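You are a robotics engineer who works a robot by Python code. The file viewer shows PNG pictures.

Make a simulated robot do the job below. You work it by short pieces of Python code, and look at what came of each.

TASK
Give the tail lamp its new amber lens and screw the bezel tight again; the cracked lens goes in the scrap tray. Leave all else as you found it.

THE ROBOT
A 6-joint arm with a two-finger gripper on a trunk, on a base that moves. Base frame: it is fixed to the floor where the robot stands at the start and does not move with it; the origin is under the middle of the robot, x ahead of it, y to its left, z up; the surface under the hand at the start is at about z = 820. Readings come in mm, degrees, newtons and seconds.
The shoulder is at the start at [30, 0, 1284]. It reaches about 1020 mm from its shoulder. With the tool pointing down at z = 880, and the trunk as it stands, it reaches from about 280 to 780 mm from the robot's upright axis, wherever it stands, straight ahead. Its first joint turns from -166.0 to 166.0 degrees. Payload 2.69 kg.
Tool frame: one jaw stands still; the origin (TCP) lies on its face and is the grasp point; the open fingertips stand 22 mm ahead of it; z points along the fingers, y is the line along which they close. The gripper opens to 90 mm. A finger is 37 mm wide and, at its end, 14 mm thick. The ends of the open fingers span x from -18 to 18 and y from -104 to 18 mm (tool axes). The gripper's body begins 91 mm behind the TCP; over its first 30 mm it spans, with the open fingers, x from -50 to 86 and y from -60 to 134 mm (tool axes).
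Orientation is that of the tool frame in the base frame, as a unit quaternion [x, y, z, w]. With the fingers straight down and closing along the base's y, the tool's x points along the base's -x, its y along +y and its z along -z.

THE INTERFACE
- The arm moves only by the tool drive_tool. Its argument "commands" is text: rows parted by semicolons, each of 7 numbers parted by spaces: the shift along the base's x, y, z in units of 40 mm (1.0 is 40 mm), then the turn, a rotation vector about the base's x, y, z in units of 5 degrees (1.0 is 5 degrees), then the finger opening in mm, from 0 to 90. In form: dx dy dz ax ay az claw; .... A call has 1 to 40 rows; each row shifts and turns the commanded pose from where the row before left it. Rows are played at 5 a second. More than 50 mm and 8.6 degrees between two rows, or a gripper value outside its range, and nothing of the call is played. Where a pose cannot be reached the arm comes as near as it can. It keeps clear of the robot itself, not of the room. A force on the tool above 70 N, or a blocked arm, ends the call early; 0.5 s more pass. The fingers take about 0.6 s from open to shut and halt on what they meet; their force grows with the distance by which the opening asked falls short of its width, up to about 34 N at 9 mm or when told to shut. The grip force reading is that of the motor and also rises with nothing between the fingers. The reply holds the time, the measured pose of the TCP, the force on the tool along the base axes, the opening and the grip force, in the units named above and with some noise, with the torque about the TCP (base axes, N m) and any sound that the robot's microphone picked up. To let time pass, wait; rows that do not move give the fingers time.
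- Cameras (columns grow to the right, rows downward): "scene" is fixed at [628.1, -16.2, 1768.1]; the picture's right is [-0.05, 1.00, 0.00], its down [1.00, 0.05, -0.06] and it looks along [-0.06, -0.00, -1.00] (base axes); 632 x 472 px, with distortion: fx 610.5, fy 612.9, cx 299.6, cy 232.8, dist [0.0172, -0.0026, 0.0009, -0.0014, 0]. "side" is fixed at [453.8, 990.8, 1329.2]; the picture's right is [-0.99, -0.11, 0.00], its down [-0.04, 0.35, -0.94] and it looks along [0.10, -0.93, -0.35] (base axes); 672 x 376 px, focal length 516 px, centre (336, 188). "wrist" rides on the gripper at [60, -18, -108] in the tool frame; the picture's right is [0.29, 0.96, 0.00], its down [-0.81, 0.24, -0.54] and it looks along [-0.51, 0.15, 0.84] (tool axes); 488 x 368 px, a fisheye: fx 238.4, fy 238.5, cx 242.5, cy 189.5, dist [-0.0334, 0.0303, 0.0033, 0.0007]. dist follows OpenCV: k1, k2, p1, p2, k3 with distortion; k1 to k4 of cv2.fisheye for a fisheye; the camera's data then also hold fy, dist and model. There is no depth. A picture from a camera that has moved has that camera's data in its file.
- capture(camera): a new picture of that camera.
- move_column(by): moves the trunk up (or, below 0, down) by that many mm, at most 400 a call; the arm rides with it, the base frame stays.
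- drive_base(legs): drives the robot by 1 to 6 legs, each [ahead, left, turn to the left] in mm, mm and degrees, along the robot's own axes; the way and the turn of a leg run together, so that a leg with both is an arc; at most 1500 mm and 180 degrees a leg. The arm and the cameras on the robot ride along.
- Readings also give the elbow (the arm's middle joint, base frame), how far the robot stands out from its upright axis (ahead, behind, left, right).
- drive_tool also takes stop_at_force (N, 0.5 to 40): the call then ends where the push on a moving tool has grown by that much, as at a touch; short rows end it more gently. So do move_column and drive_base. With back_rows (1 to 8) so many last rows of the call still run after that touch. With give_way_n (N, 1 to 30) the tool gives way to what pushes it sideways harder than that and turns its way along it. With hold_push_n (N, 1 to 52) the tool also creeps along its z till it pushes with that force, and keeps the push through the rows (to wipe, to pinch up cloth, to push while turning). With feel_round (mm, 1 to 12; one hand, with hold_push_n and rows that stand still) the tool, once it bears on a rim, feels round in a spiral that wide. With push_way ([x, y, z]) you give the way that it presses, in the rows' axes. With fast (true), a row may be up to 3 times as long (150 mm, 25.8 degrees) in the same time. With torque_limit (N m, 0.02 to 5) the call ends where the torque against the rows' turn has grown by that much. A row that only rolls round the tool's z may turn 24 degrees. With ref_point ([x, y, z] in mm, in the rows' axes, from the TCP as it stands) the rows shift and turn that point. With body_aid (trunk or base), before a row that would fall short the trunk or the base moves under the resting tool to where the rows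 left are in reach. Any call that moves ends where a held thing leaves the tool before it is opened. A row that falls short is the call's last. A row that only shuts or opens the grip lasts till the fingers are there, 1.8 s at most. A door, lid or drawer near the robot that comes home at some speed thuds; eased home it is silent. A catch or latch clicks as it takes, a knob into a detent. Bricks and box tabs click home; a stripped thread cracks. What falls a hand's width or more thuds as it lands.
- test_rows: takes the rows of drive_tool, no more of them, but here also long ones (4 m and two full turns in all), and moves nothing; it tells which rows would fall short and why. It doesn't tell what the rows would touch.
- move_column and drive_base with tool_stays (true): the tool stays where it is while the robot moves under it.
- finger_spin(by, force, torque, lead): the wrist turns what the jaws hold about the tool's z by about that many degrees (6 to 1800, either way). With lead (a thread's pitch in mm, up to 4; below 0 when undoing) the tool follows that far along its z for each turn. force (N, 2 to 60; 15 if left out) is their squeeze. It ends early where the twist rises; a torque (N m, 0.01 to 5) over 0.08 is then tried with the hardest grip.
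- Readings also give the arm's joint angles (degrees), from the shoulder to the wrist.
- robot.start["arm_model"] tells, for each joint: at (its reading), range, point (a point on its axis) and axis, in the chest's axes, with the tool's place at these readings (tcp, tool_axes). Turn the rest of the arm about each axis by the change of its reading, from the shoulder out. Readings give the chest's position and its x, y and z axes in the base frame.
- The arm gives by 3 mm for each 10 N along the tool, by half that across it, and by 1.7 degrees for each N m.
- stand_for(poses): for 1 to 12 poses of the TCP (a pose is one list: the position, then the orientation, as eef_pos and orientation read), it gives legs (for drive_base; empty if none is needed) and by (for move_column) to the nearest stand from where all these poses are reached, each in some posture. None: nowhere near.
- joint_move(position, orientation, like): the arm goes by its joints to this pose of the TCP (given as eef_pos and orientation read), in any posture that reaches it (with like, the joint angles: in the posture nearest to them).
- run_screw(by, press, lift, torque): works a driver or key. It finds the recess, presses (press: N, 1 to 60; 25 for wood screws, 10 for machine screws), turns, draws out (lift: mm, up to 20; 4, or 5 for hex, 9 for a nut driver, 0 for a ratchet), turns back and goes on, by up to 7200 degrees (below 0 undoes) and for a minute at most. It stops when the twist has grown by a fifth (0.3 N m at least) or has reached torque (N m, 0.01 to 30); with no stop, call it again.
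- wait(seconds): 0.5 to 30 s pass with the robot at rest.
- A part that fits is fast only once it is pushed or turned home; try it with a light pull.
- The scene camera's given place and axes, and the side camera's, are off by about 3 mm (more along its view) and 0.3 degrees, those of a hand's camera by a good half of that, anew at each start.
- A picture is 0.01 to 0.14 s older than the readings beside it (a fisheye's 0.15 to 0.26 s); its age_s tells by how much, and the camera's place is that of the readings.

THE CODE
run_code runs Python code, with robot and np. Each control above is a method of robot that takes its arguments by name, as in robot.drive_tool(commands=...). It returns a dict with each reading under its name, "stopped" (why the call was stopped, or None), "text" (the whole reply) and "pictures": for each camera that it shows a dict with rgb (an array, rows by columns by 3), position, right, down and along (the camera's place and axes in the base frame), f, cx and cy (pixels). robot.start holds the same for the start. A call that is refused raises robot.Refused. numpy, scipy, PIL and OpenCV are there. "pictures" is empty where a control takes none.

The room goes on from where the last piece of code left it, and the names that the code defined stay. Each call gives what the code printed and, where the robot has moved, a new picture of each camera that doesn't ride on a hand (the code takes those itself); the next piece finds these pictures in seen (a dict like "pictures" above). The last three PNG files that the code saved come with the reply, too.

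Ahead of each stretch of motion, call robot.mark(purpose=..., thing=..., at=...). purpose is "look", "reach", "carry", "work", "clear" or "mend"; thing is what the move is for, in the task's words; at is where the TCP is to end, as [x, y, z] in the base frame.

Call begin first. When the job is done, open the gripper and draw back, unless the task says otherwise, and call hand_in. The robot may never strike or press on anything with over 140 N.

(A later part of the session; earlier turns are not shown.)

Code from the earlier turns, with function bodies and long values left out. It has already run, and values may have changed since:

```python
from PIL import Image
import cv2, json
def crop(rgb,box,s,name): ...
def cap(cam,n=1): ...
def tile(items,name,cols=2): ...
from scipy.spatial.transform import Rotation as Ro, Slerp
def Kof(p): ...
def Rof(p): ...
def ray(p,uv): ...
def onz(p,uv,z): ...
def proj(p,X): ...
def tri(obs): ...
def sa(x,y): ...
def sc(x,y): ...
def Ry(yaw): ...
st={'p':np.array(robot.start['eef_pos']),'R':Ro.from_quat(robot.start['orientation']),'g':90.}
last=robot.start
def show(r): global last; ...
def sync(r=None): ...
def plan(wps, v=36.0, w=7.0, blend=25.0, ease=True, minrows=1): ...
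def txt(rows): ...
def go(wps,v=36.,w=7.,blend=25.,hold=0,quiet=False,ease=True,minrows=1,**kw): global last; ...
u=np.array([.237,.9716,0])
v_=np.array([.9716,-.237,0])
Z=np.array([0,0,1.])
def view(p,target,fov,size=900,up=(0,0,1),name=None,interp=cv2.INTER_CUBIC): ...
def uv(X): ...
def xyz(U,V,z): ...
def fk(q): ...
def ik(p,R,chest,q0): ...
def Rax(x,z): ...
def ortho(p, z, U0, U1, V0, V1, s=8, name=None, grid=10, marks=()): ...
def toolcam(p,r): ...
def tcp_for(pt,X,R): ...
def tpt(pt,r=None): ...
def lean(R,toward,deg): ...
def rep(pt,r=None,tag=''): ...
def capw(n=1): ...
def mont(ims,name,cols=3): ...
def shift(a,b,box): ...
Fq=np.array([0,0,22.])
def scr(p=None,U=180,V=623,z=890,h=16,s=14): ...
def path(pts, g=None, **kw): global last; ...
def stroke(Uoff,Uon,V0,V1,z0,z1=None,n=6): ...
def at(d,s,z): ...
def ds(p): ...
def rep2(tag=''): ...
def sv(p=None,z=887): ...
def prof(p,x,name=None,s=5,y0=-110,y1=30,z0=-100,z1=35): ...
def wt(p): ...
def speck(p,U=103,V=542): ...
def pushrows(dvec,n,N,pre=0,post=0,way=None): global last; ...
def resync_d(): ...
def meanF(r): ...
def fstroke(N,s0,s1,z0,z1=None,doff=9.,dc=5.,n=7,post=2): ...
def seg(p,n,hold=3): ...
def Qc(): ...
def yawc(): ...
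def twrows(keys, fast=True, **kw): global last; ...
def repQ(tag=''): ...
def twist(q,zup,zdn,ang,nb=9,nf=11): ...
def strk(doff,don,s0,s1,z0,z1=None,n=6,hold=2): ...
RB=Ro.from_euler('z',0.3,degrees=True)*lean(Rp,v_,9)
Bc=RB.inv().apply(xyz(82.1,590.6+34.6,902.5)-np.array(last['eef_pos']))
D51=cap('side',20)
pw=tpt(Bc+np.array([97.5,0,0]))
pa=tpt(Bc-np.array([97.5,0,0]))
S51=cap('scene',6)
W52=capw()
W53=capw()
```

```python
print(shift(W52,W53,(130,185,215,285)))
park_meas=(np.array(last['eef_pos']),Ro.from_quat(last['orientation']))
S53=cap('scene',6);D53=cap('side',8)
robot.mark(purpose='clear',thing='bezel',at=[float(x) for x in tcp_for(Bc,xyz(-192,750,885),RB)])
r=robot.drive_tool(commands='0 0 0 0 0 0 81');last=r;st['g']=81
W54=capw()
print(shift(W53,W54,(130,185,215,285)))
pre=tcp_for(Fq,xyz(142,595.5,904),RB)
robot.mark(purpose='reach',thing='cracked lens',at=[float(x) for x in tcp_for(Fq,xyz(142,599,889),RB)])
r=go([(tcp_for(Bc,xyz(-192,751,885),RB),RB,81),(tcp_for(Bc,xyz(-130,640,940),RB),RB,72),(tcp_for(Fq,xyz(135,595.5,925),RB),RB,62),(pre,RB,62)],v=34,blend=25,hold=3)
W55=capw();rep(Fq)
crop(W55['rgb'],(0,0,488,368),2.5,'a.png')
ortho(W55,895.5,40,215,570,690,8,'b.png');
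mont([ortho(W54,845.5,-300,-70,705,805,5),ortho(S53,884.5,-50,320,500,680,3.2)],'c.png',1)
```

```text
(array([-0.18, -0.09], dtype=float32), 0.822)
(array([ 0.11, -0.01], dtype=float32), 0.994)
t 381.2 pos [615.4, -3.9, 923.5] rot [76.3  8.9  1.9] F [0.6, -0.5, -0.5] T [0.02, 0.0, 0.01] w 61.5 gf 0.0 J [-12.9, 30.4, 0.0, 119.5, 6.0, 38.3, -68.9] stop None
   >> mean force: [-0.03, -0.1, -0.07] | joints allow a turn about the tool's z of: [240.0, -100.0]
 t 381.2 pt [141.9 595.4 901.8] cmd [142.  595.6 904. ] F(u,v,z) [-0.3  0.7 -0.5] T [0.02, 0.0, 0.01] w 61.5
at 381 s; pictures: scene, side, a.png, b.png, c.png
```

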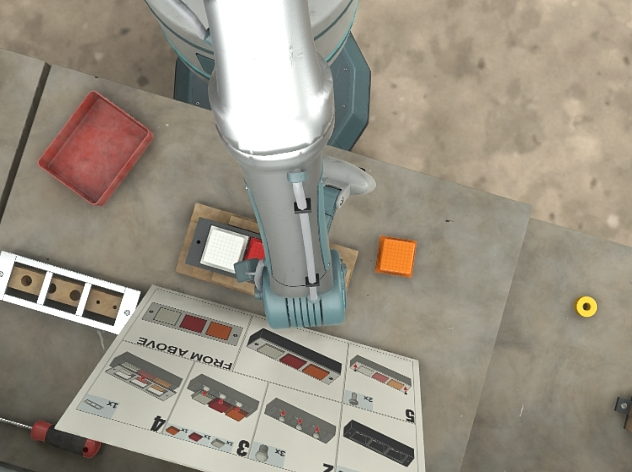

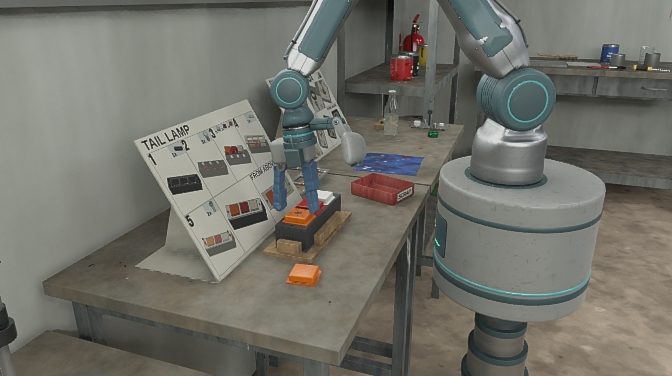

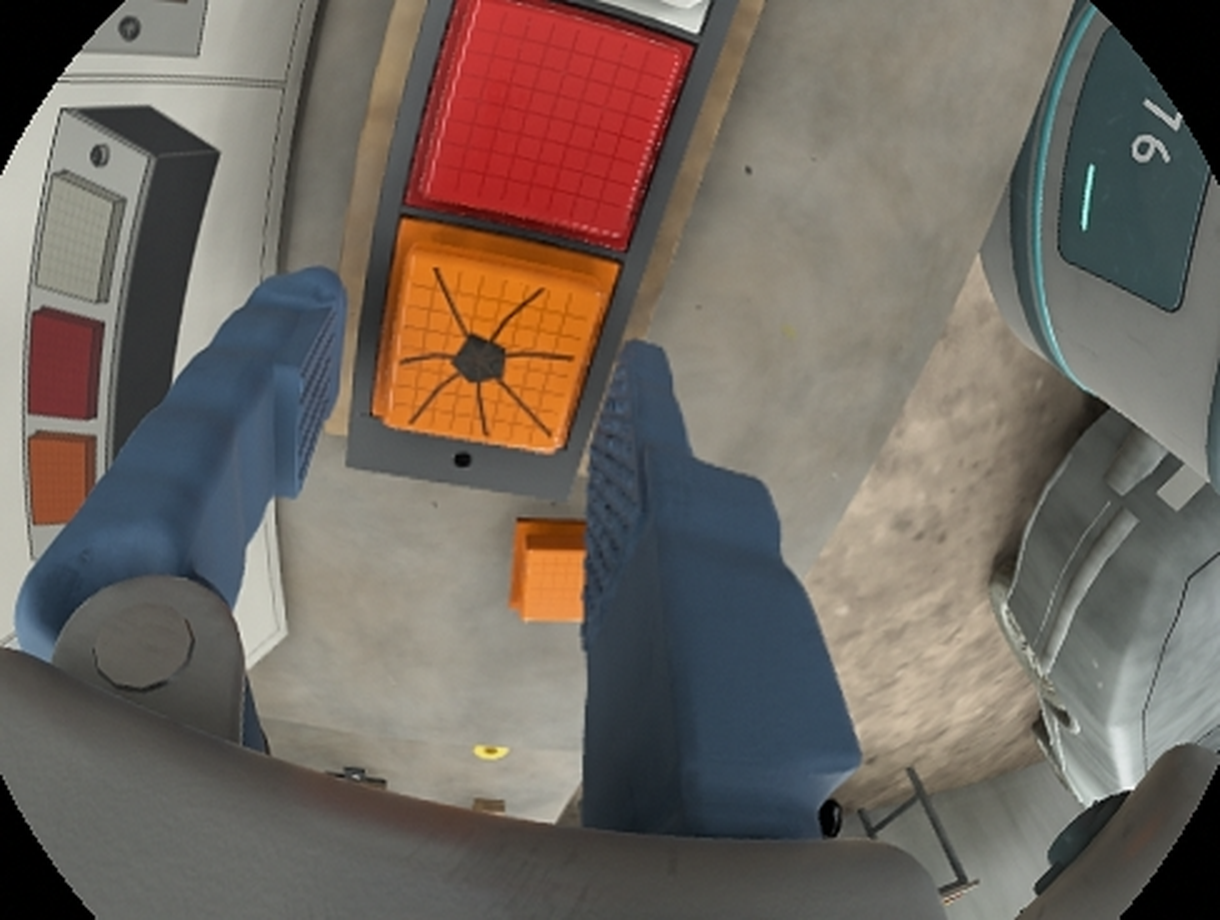

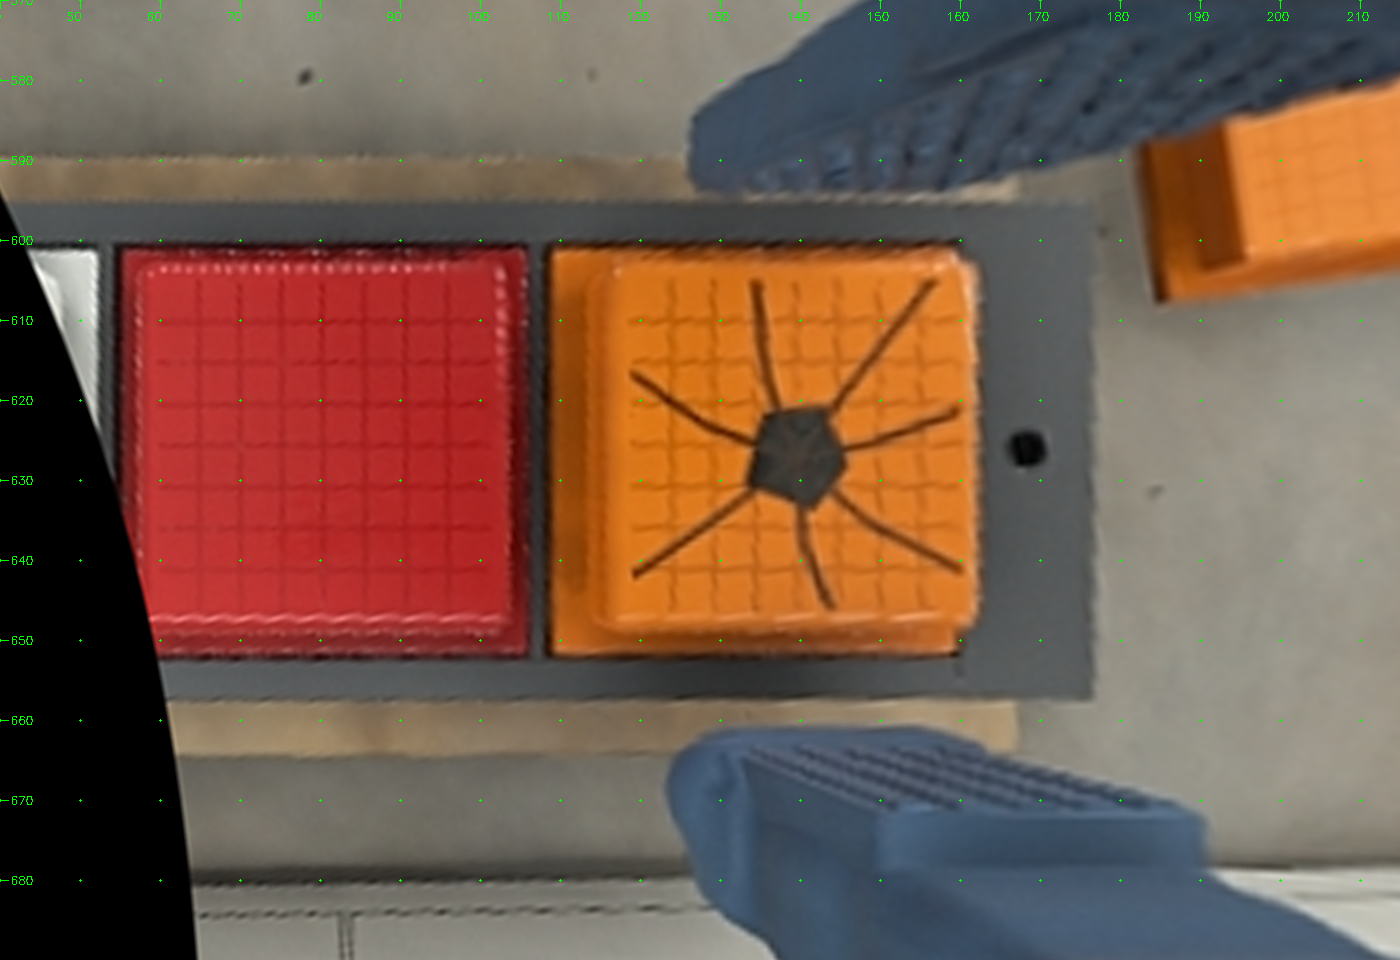

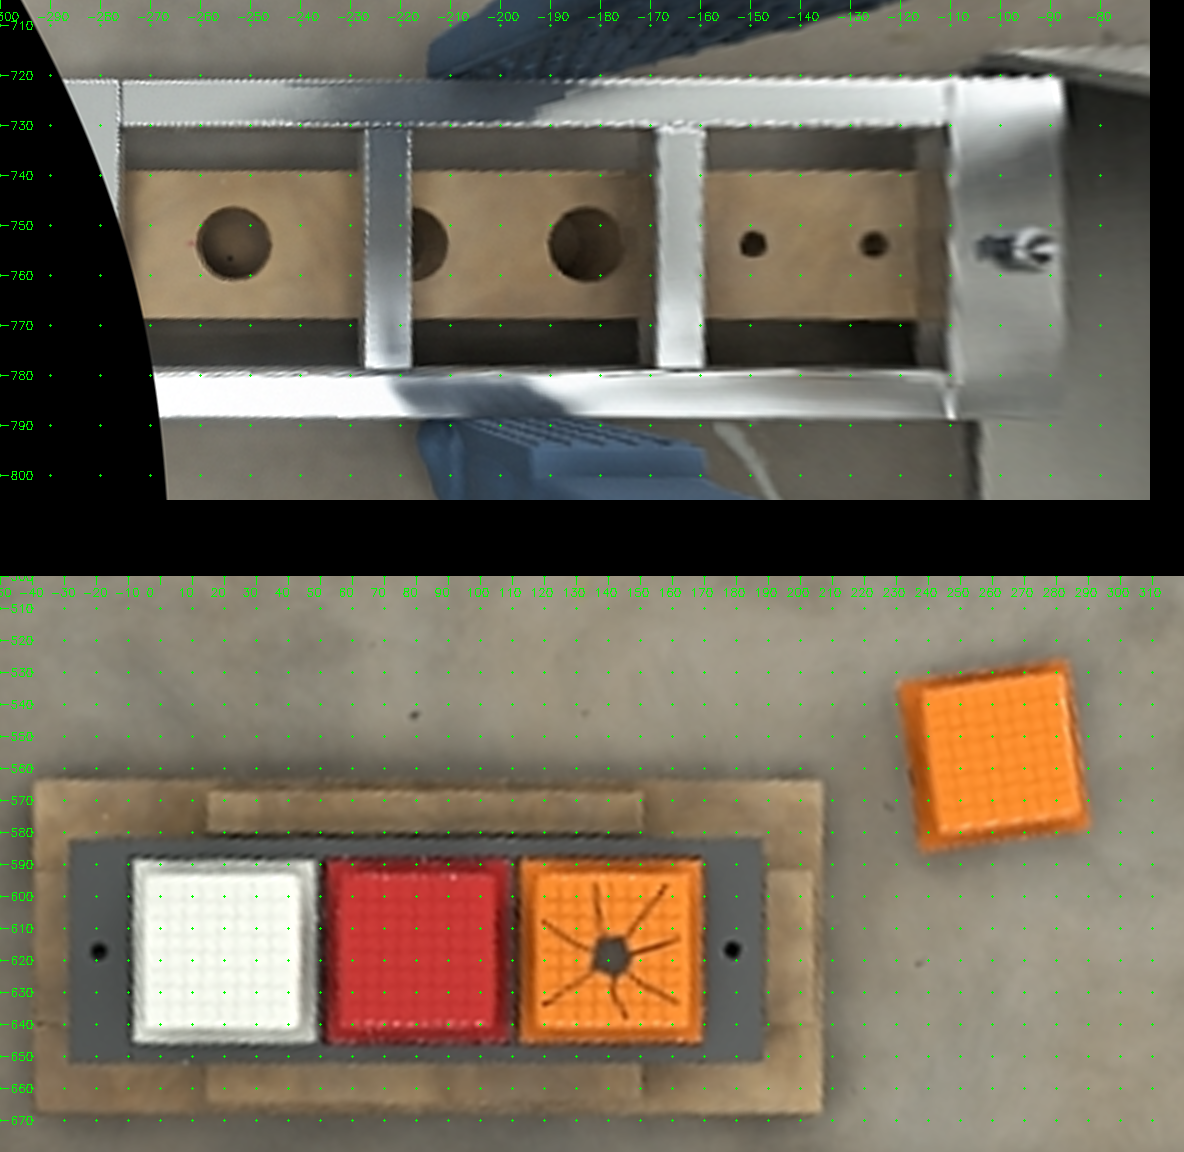

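```python
D55=cap('side',12)
# vertical plane through the fingers' +u side
def vplane(p,U,V0,V1,z0,z1,s=8):
    VV,ZZ=np.meshgrid(np.arange(V1,V0,-1/s),np.arange(z1,z0,-1/s))
    X=U*u+VV[...,None]*v_+ZZ[...,None]*Z
    m=proj(p,X.reshape(-1,3)).reshape(*VV.shape,2).astype(np.float32)
    im=cv2.remap(p['rgb'],m[...,0],m[...,1],cv2.INTER_CUBIC)
    for a in range(int(V0//10+1)*10,int(V1),10):
        x=int((V1-a)*s);cv2.putText(im,str(a),(x-14,14),0,.38,(0,255,0),1)
        for b in range(int(z0//10+1)*10,int(z1),10):
            y=int((z1-b)*s);cv2.circle(im,(x,y),1,(0,255,0),-1);cv2.putText(im,str(b),(2,y+4),0,.38,(0,255,0),1)
    return im
Image.fromarray(vplane(D55,156,560,700,860,980)).save('a.png')
```

```text
at 381 s; pictures: a.png
```

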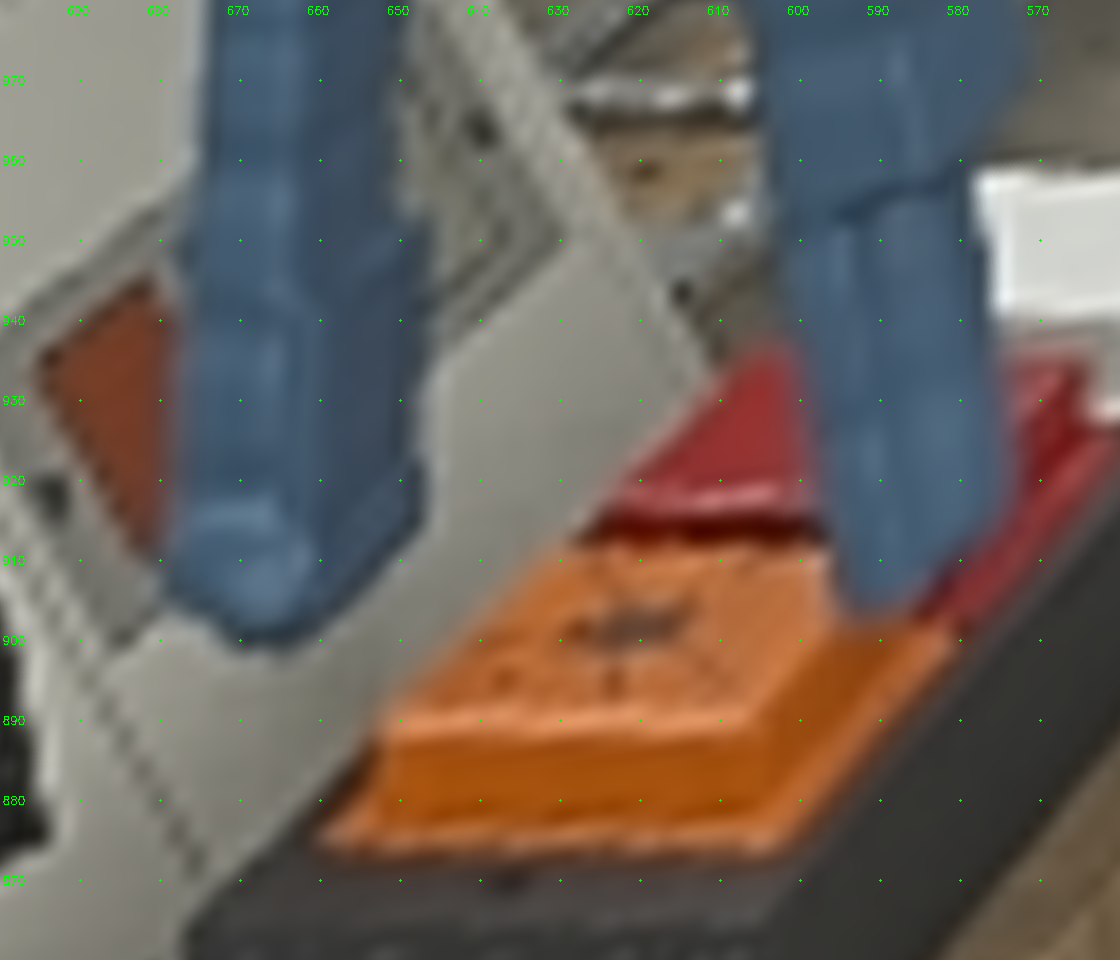

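```python
RL=lean(Ry(76.6),v_,7)
r=go([(tcp_for(Fq,xyz(141,597,897),RL),RL,58),(tcp_for(Fq,xyz(140.5,598.6,888.8),RL),RL,58)],v=4,w=1.5,blend=3,hold=2,stop_at_force=3,quiet=True)
rep(Fq)
W56=capw();D56=cap('side',10)
mont([ortho(W56,895.5,90,200,570,690,7),vplane(D56,156,560,700,860,980,7)],'a.png',2)
```

```text
t 383.0 pt [141.4 598.5 886.2] cmd [140.5 598.7 888.8] F(u,v,z) [ 0.4  0.2 -0.3] T [0.02, -0.03, -0.03] w 57.5
at 383 s; pictures: scene, side, a.png
```

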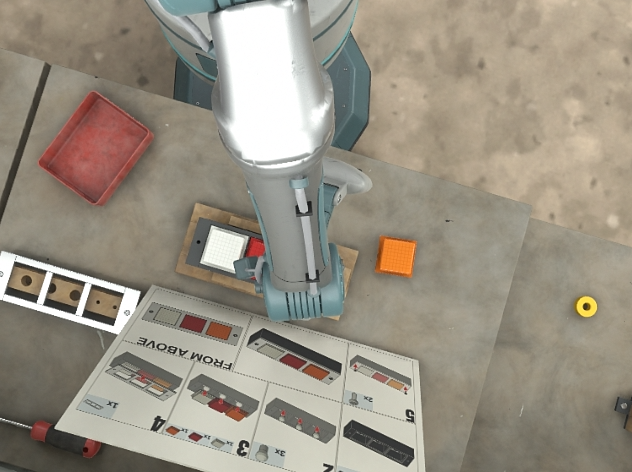

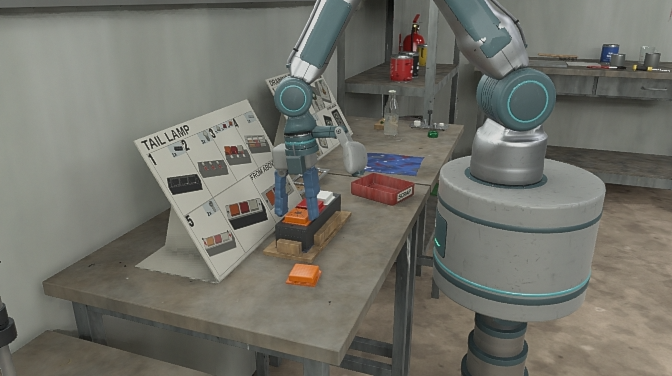

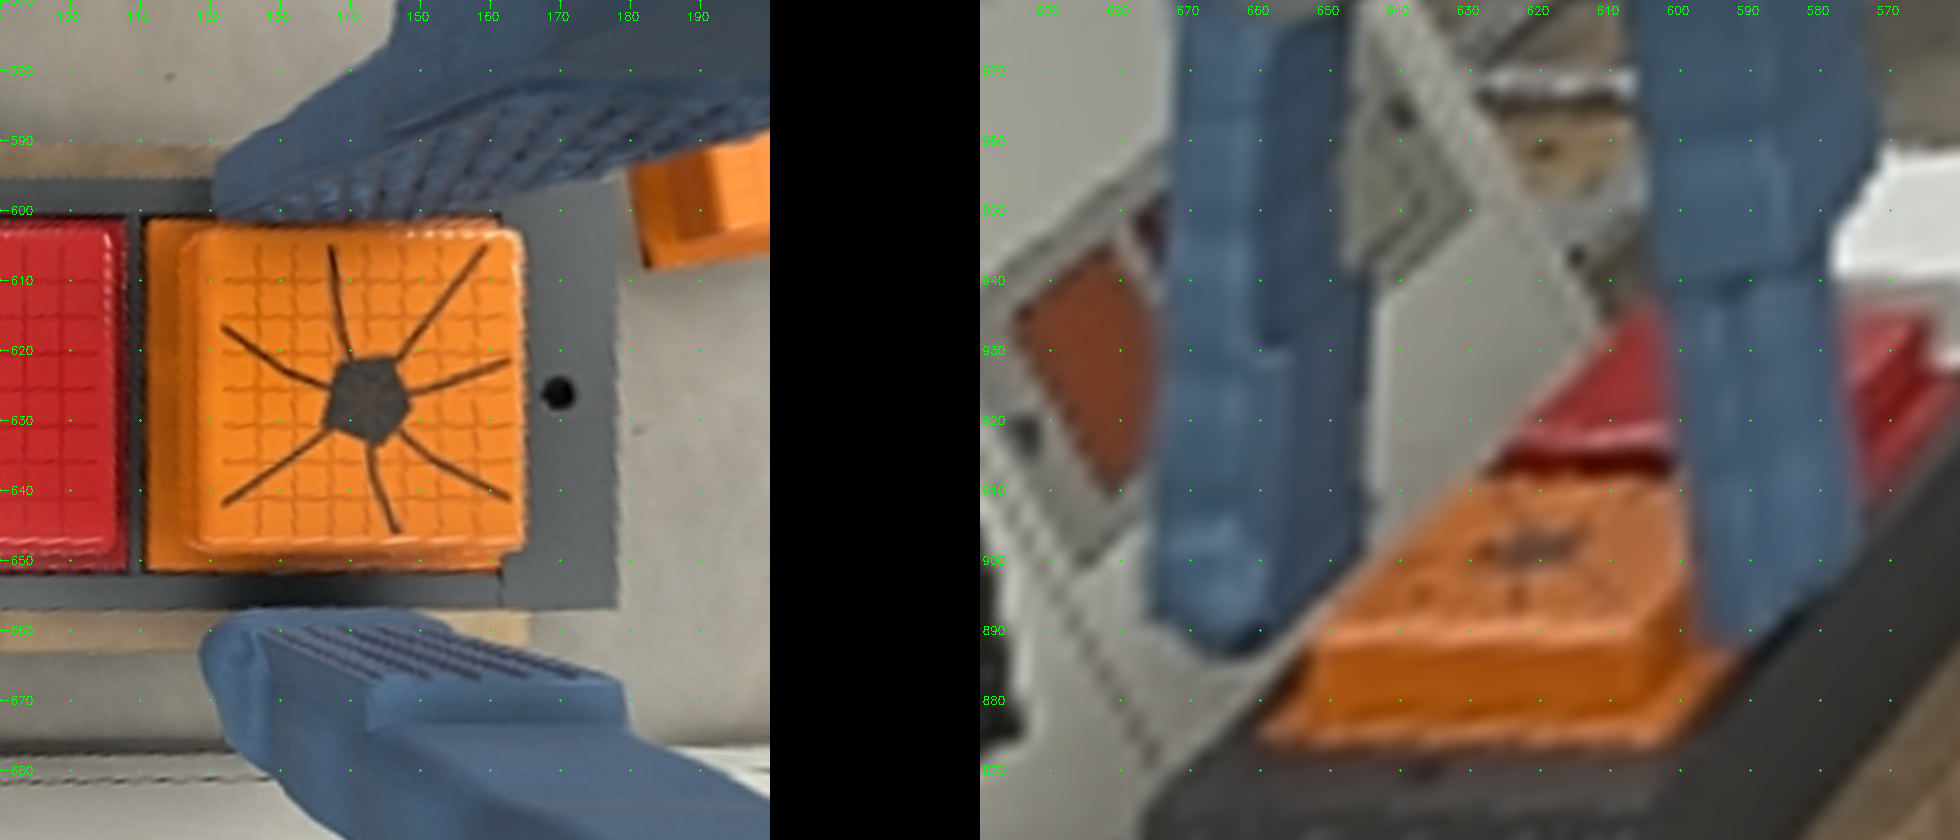

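```python
r=path([(st['p']+v_*0.6,1),(st['p']+v_*0.6,3)],g=44)
rep(Fq);print(r['finger_force'],r.get('mean force'))
W57=capw();lens_cmd=st['p'].copy();lens_meas=(np.array(last['eef_pos']),Ro.from_quat(last['orientation']))
mont([ortho(W57,895.5,90,200,570,690,7),vplane(cap('side',10),156,560,700,860,980,7)],'a.png',2)
```

```text
t 384.2 pt [140.5 599.  886.8] cmd [140.5 599.3 888.8] F(u,v,z) [ 0.3 -0.3  2. ] T [-0.02, 0.03, -0.01] w 46.9 
11.5 [-0.19, 0.26, 2.58]
at 384 s; pictures: scene, side, a.png
```

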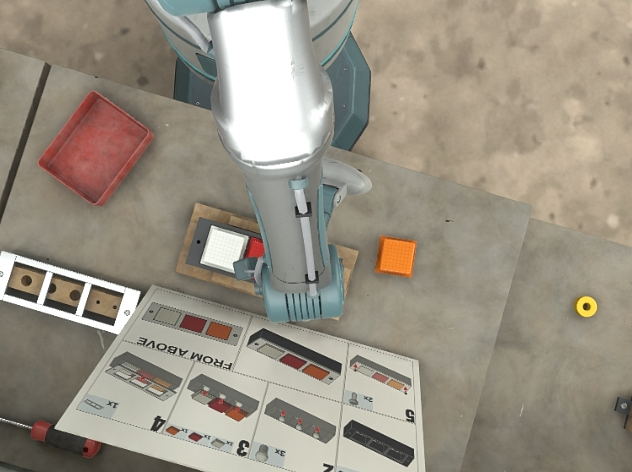

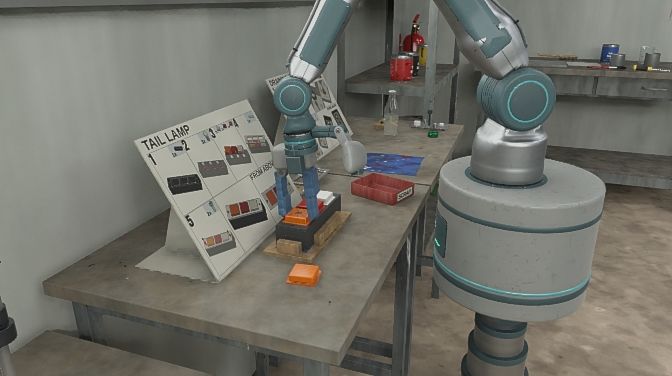

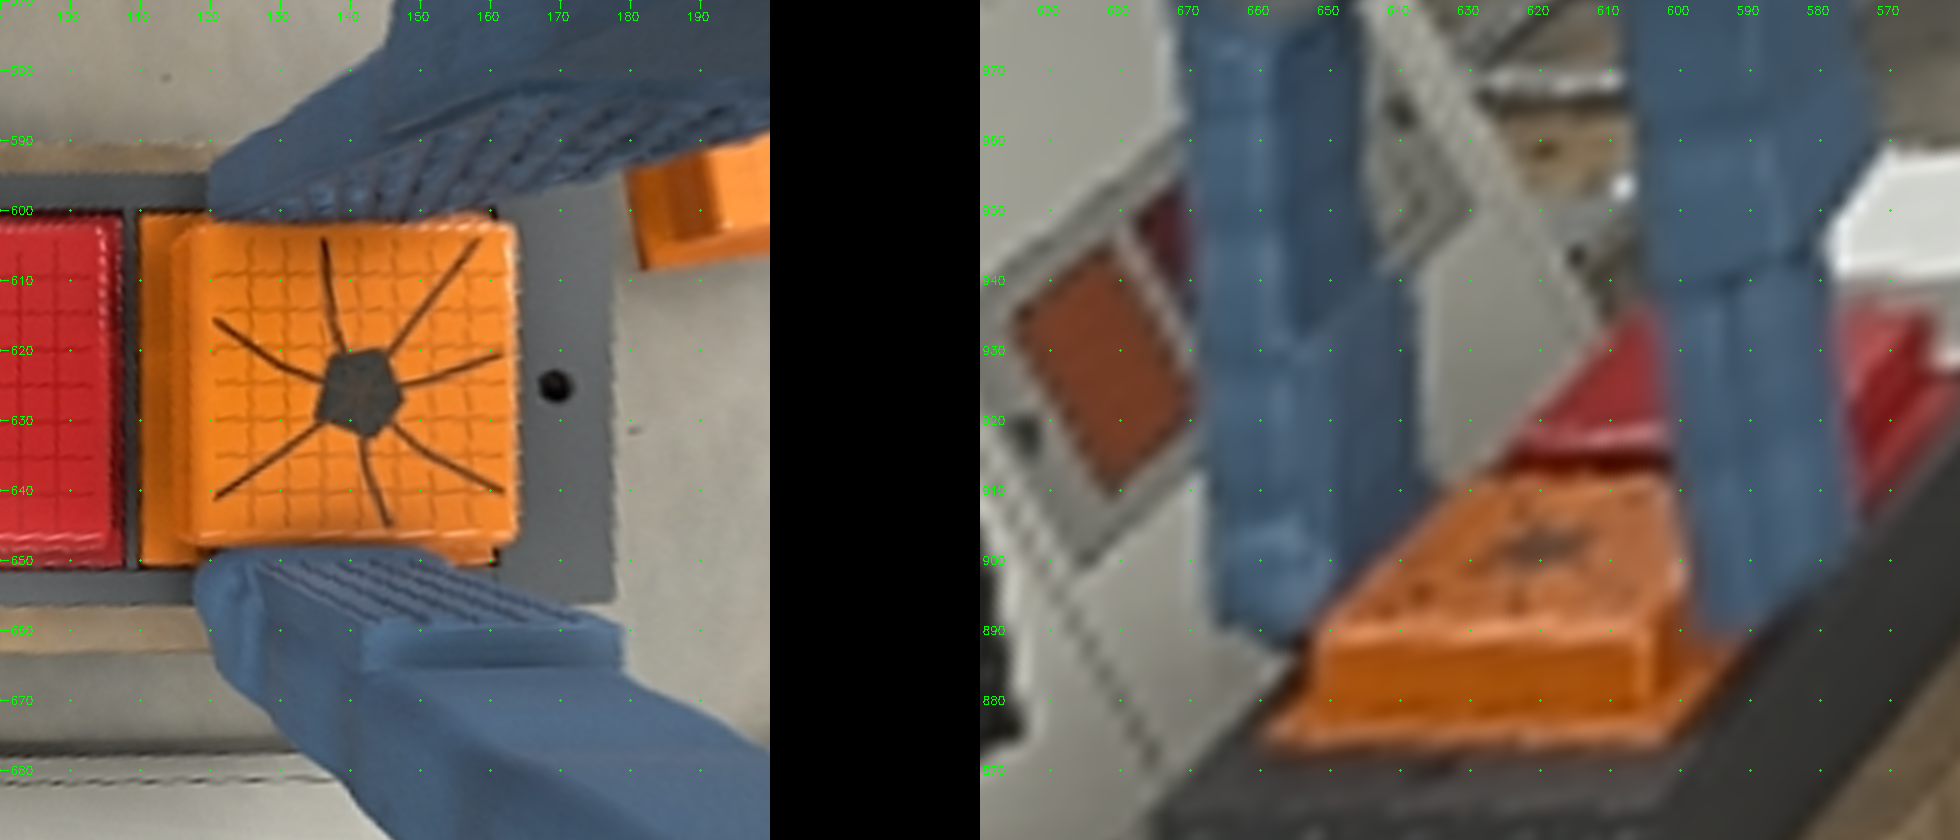

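```python
robot.mark(purpose='carry',thing='cracked lens',at=[445.,-335.,850.])
r=path([(lens_cmd+Z*9,4),(lens_cmd+Z*9,2)],stop_at_force=6)
rep(Fq);print(r['finger_force'],r.get('mean force'))
W58=capw();D58=cap('side',10)
print(shift(W57,W58,(160,125,235,200)))
mont([ortho(W58,884.5,90,200,570,690,7),vplane(D58,156,560,700,860,980,7)],'a.png',2)
ortho(S53,860,-320,-100,420,640,4,'b.png');
```

```text
t 385.6 pt [142.1 599.  894.5] cmd [140.5 599.3 897.8] F(u,v,z) [-0.3 -0.5  0.1] T [0.02, 0.03, -0.01] w 46.9 
11.1 [-0.24, 0.69, -0.45]
(array([ 0.  , -0.03], dtype=float32), 0.986)
at 386 s; pictures: scene, side, a.png, b.png
```

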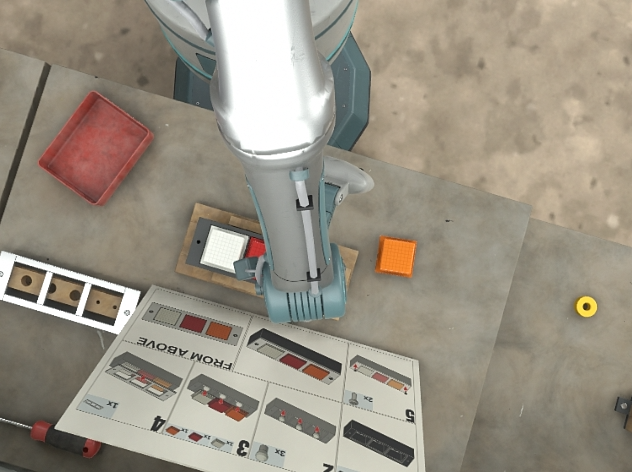

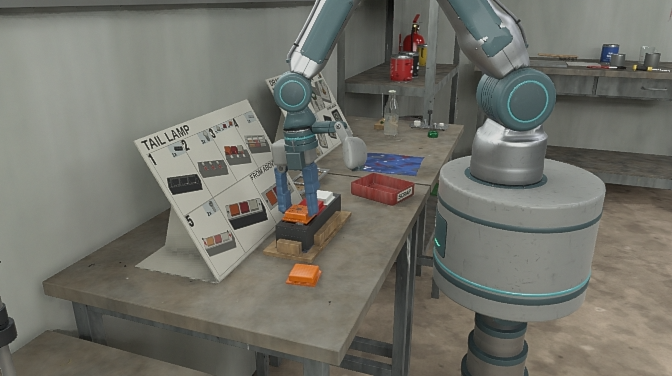

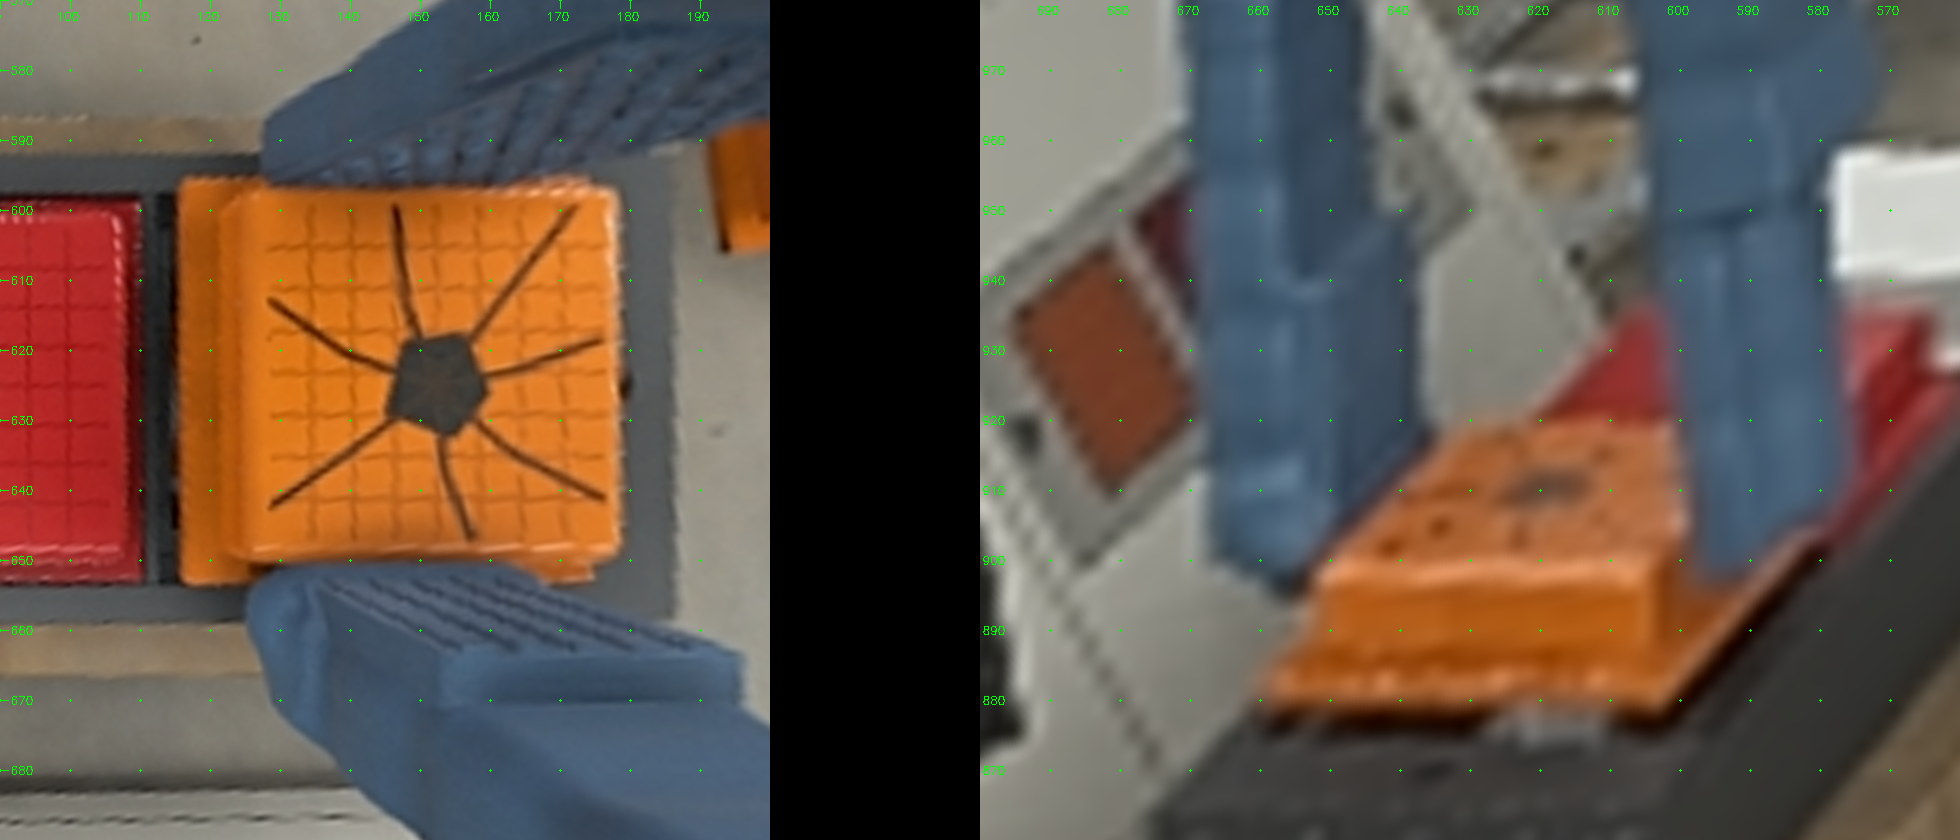

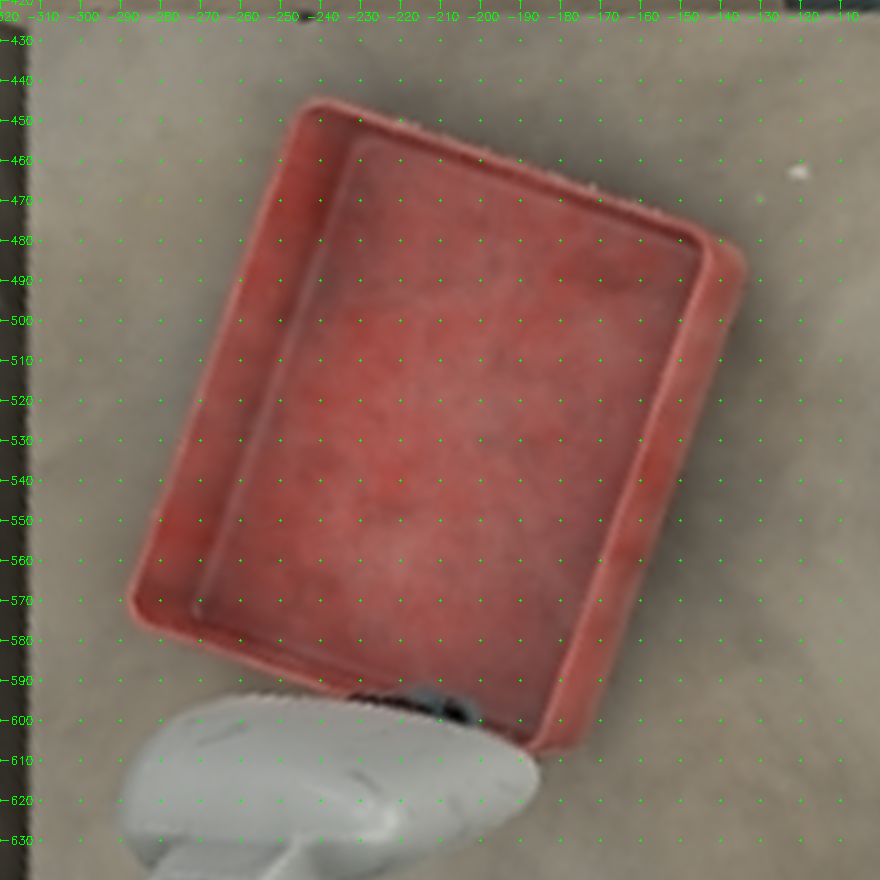

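```python
Lc=RL.inv().apply(xyz(140.5,625,886.8)-lens_meas[0]);print(Lc)
RT=Ro.from_euler('z',-18,degrees=True)*RL
wp=[(tcp_for(Lc,xyz(140.5,625,925),RL),RL,44),(tcp_for(Lc,xyz(-214,529,915),RT),RT,44),(tcp_for(Lc,xyz(-214,529,872),RT),RT,44)]
rows,_=plan(wp,34,7,22,True,1);print(robot.test_rows(commands=txt(rows+[[0,0,-1.1,0,0,0,44]]))['text'])
r=go(wp,v=34,blend=22,hold=1)
W59=capw();rep(Lc)
ortho(W59,860,-320,-100,420,640,4,'b.png');
```

```text
[  0.23 -25.82  18.79]
every row is in reach
t 389.8 pos [445.1, -320.2, 893.2] rot [58.4  6.1  3.7] F [-0.9, 0.1, -0.5] T [-0.02, -0.01, 0.0] w 46.9 gf 10.7 J [39.1, 26.0, 0.0, 139.0, -3.0, 22.0, -95.2] stop None
   >> joints allow a turn about the tool's z of: [260.0, -70.0]
 t 389.8 pt [-212.9  530.4  871.3] cmd [-214.   529.1  872. ] F(u,v,z) [-0.1 -0.9 -0.5] T [-0.02, -0.01, 0.0] w 46.9
at 390 s; pictures: scene, side, b.png
```

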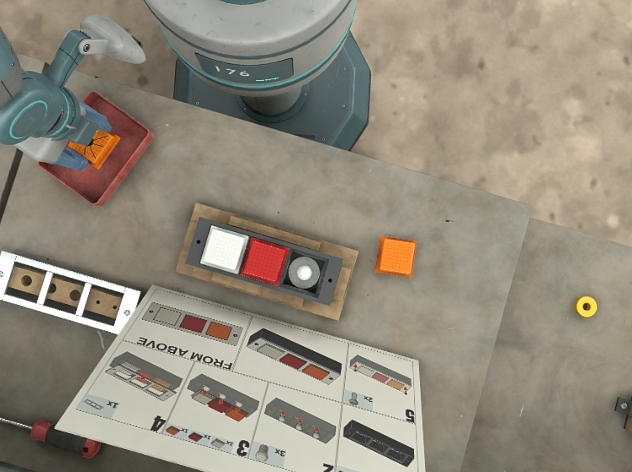

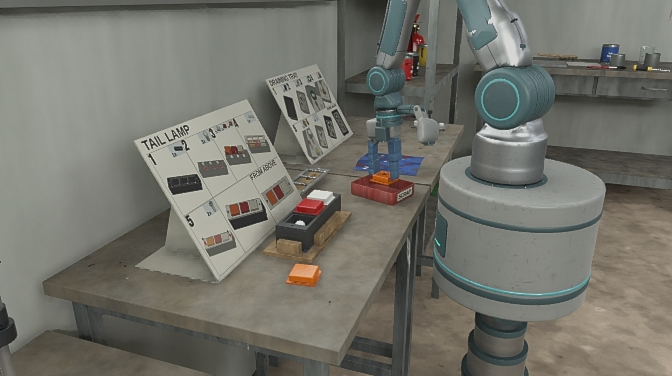

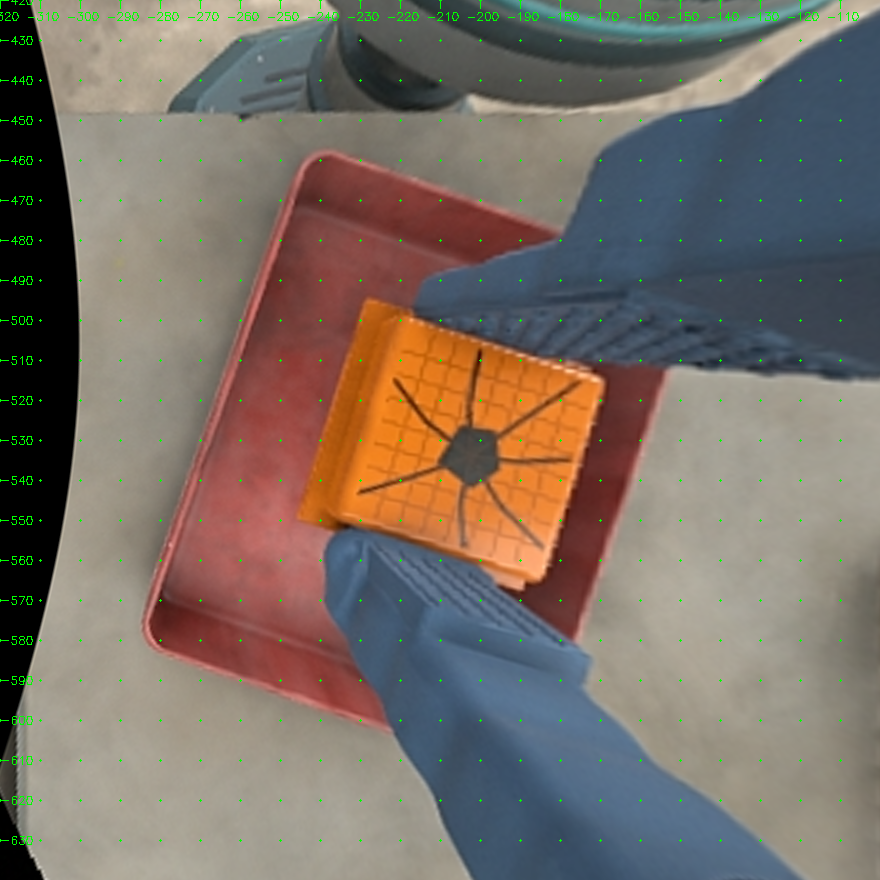

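```python
r=go([(tcp_for(Lc,xyz(-214,529,836),RT),RT,44)],v=14,quiet=True)
r=go([(tcp_for(Lc,xyz(-214,529,823),RT),RT,44)],v=2,ease=False,stop_at_force=2.5,quiet=True)
rep(Lc)
S60=cap('scene',8)
mont([ortho(S60,835,210,330,500,620,6),ortho(W55,835,210,330,500,620,6),ortho(S60,884.5,90,210,560,680,6),ortho(S60,822,210,330,500,620,6)],'a.png',2)
```

```text
t 392.2 pos [444.9, -321.9, 854.2] rot [58.4  6.2  3.6] F [0.4, -0.6, 0.1] T [-0.04, -0.04, -0.02] w 46.9 gf 10.7 J [39.2, 32.5, 0.0, 138.6, -4.3, 16.0, -94.0] stop stopped in row 3: the force on the tool changed by as much as was asked; the commanded pose now lies on the row's line, as far along as the tool got
   >> joints allow a turn about the tool's z of: [260.0, -80.0] | stopped in row 3: the force on the tool changed by as much as was asked; the commanded pose now lies on the row's line, as far along as the tool got
 t 392.2 pt [-214.7  530.6  832.3] cmd [-214.7  530.6  832.3] F(u,v,z) [-0.5  0.5  0.1] T [-0.04, -0.04, -0.02] w 46.9 stopped in row 3: the force on the tool changed by as much as was asked; the commanded pose now lies on the row's line, as far along as the tool got
at 392 s; pictures: scene, side, a.png
```

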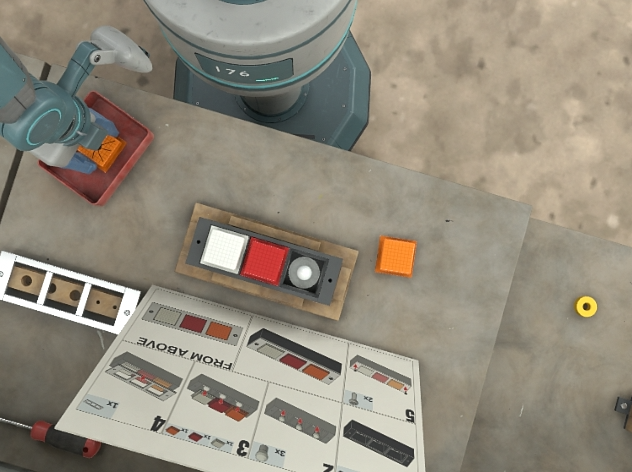

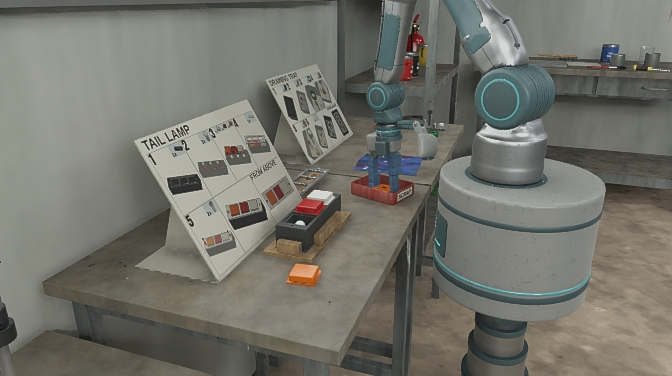

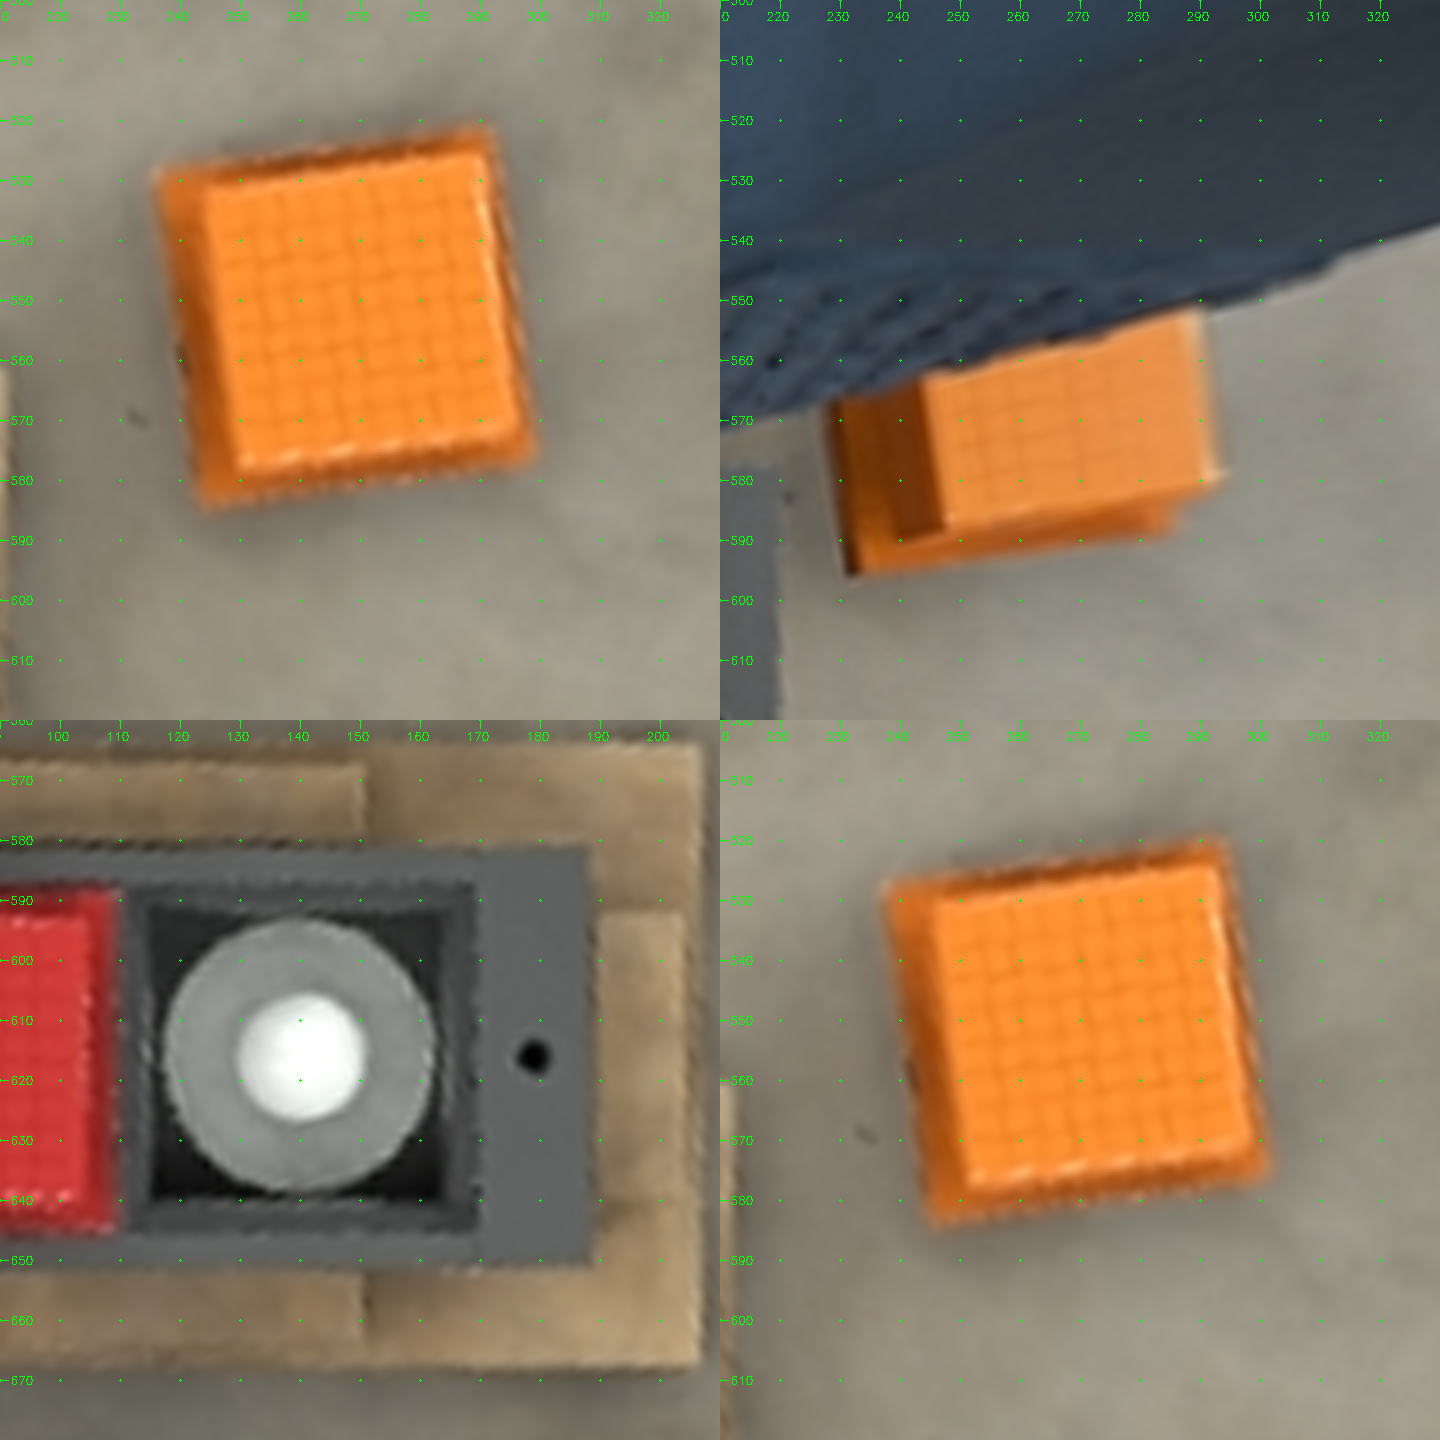

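```python
W60=capw()
robot.mark(purpose='clear',thing='cracked lens',at=[float(x) for x in tcp_for(Lc,xyz(-214,528,900),RT)])
r=robot.drive_tool(commands='0 0 0 0 0 0 58');last=r;st['g']=58
W61=capw();print(shift(W57,W60,(160,125,235,200)),shift(W60,W61,(160,125,235,200)))
RN=Ro.from_euler('z',7.3,degrees=True)*RL
vN=Ro.from_euler('z',7.3,degrees=True).apply(v_);uN=Ro.from_euler('z',7.3,degrees=True).apply(u)
cN=xyz(268.5,561.5,0)
robot.mark(purpose='reach',thing='new amber lens',at=[float(x) for x in tcp_for(Lc,cN+Z*827,RN)])
r=go([(tcp_for(Lc,xyz(-214,528,915),RT),RT,58),(tcp_for(Lc,xyz(255,555,925),RN),RN,60),(tcp_for(Lc,cN-vN*4+Z*885,RN),RN,60),(tcp_for(Lc,cN-vN*4+Z*846,RN),RN,60)],v=38,blend=25,hold=3)
W62=capw();rep(Lc)
D62=cap('side',10)
mont([ortho(W62,834,210,330,500,620,7),vplane(D62,292,500,630,800,920,7)],'a.png',2)
```

```text
(array([-0.05, -0.11], dtype=float32), 0.916) (array([-1.  , -0.16], dtype=float32), 0.962)
t 398.2 pos [581.5, 133.2, 869.1] rot [83.8  6.9  0.7] F [0.1, 0.1, 0.7] T [0.01, -0.02, -0.03] w 57.8 gf 0.1 J [-30.8, 38.0, 0.0, 117.2, 8.3, 30.5, -60.6] stop None
   >> mean force: [0.05, 0.05, -0.1] | joints allow a turn about the tool's z of: [230.0, -110.0]
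 t 398.2 pt [270.1 556.6 847.3] cmd [268.  557.6 846. ] F(u,v,z) [0.1 0.1 0.7] T [0.01, -0.02, -0.03] w 57.8
at 398 s; pictures: scene, side, a.png
```

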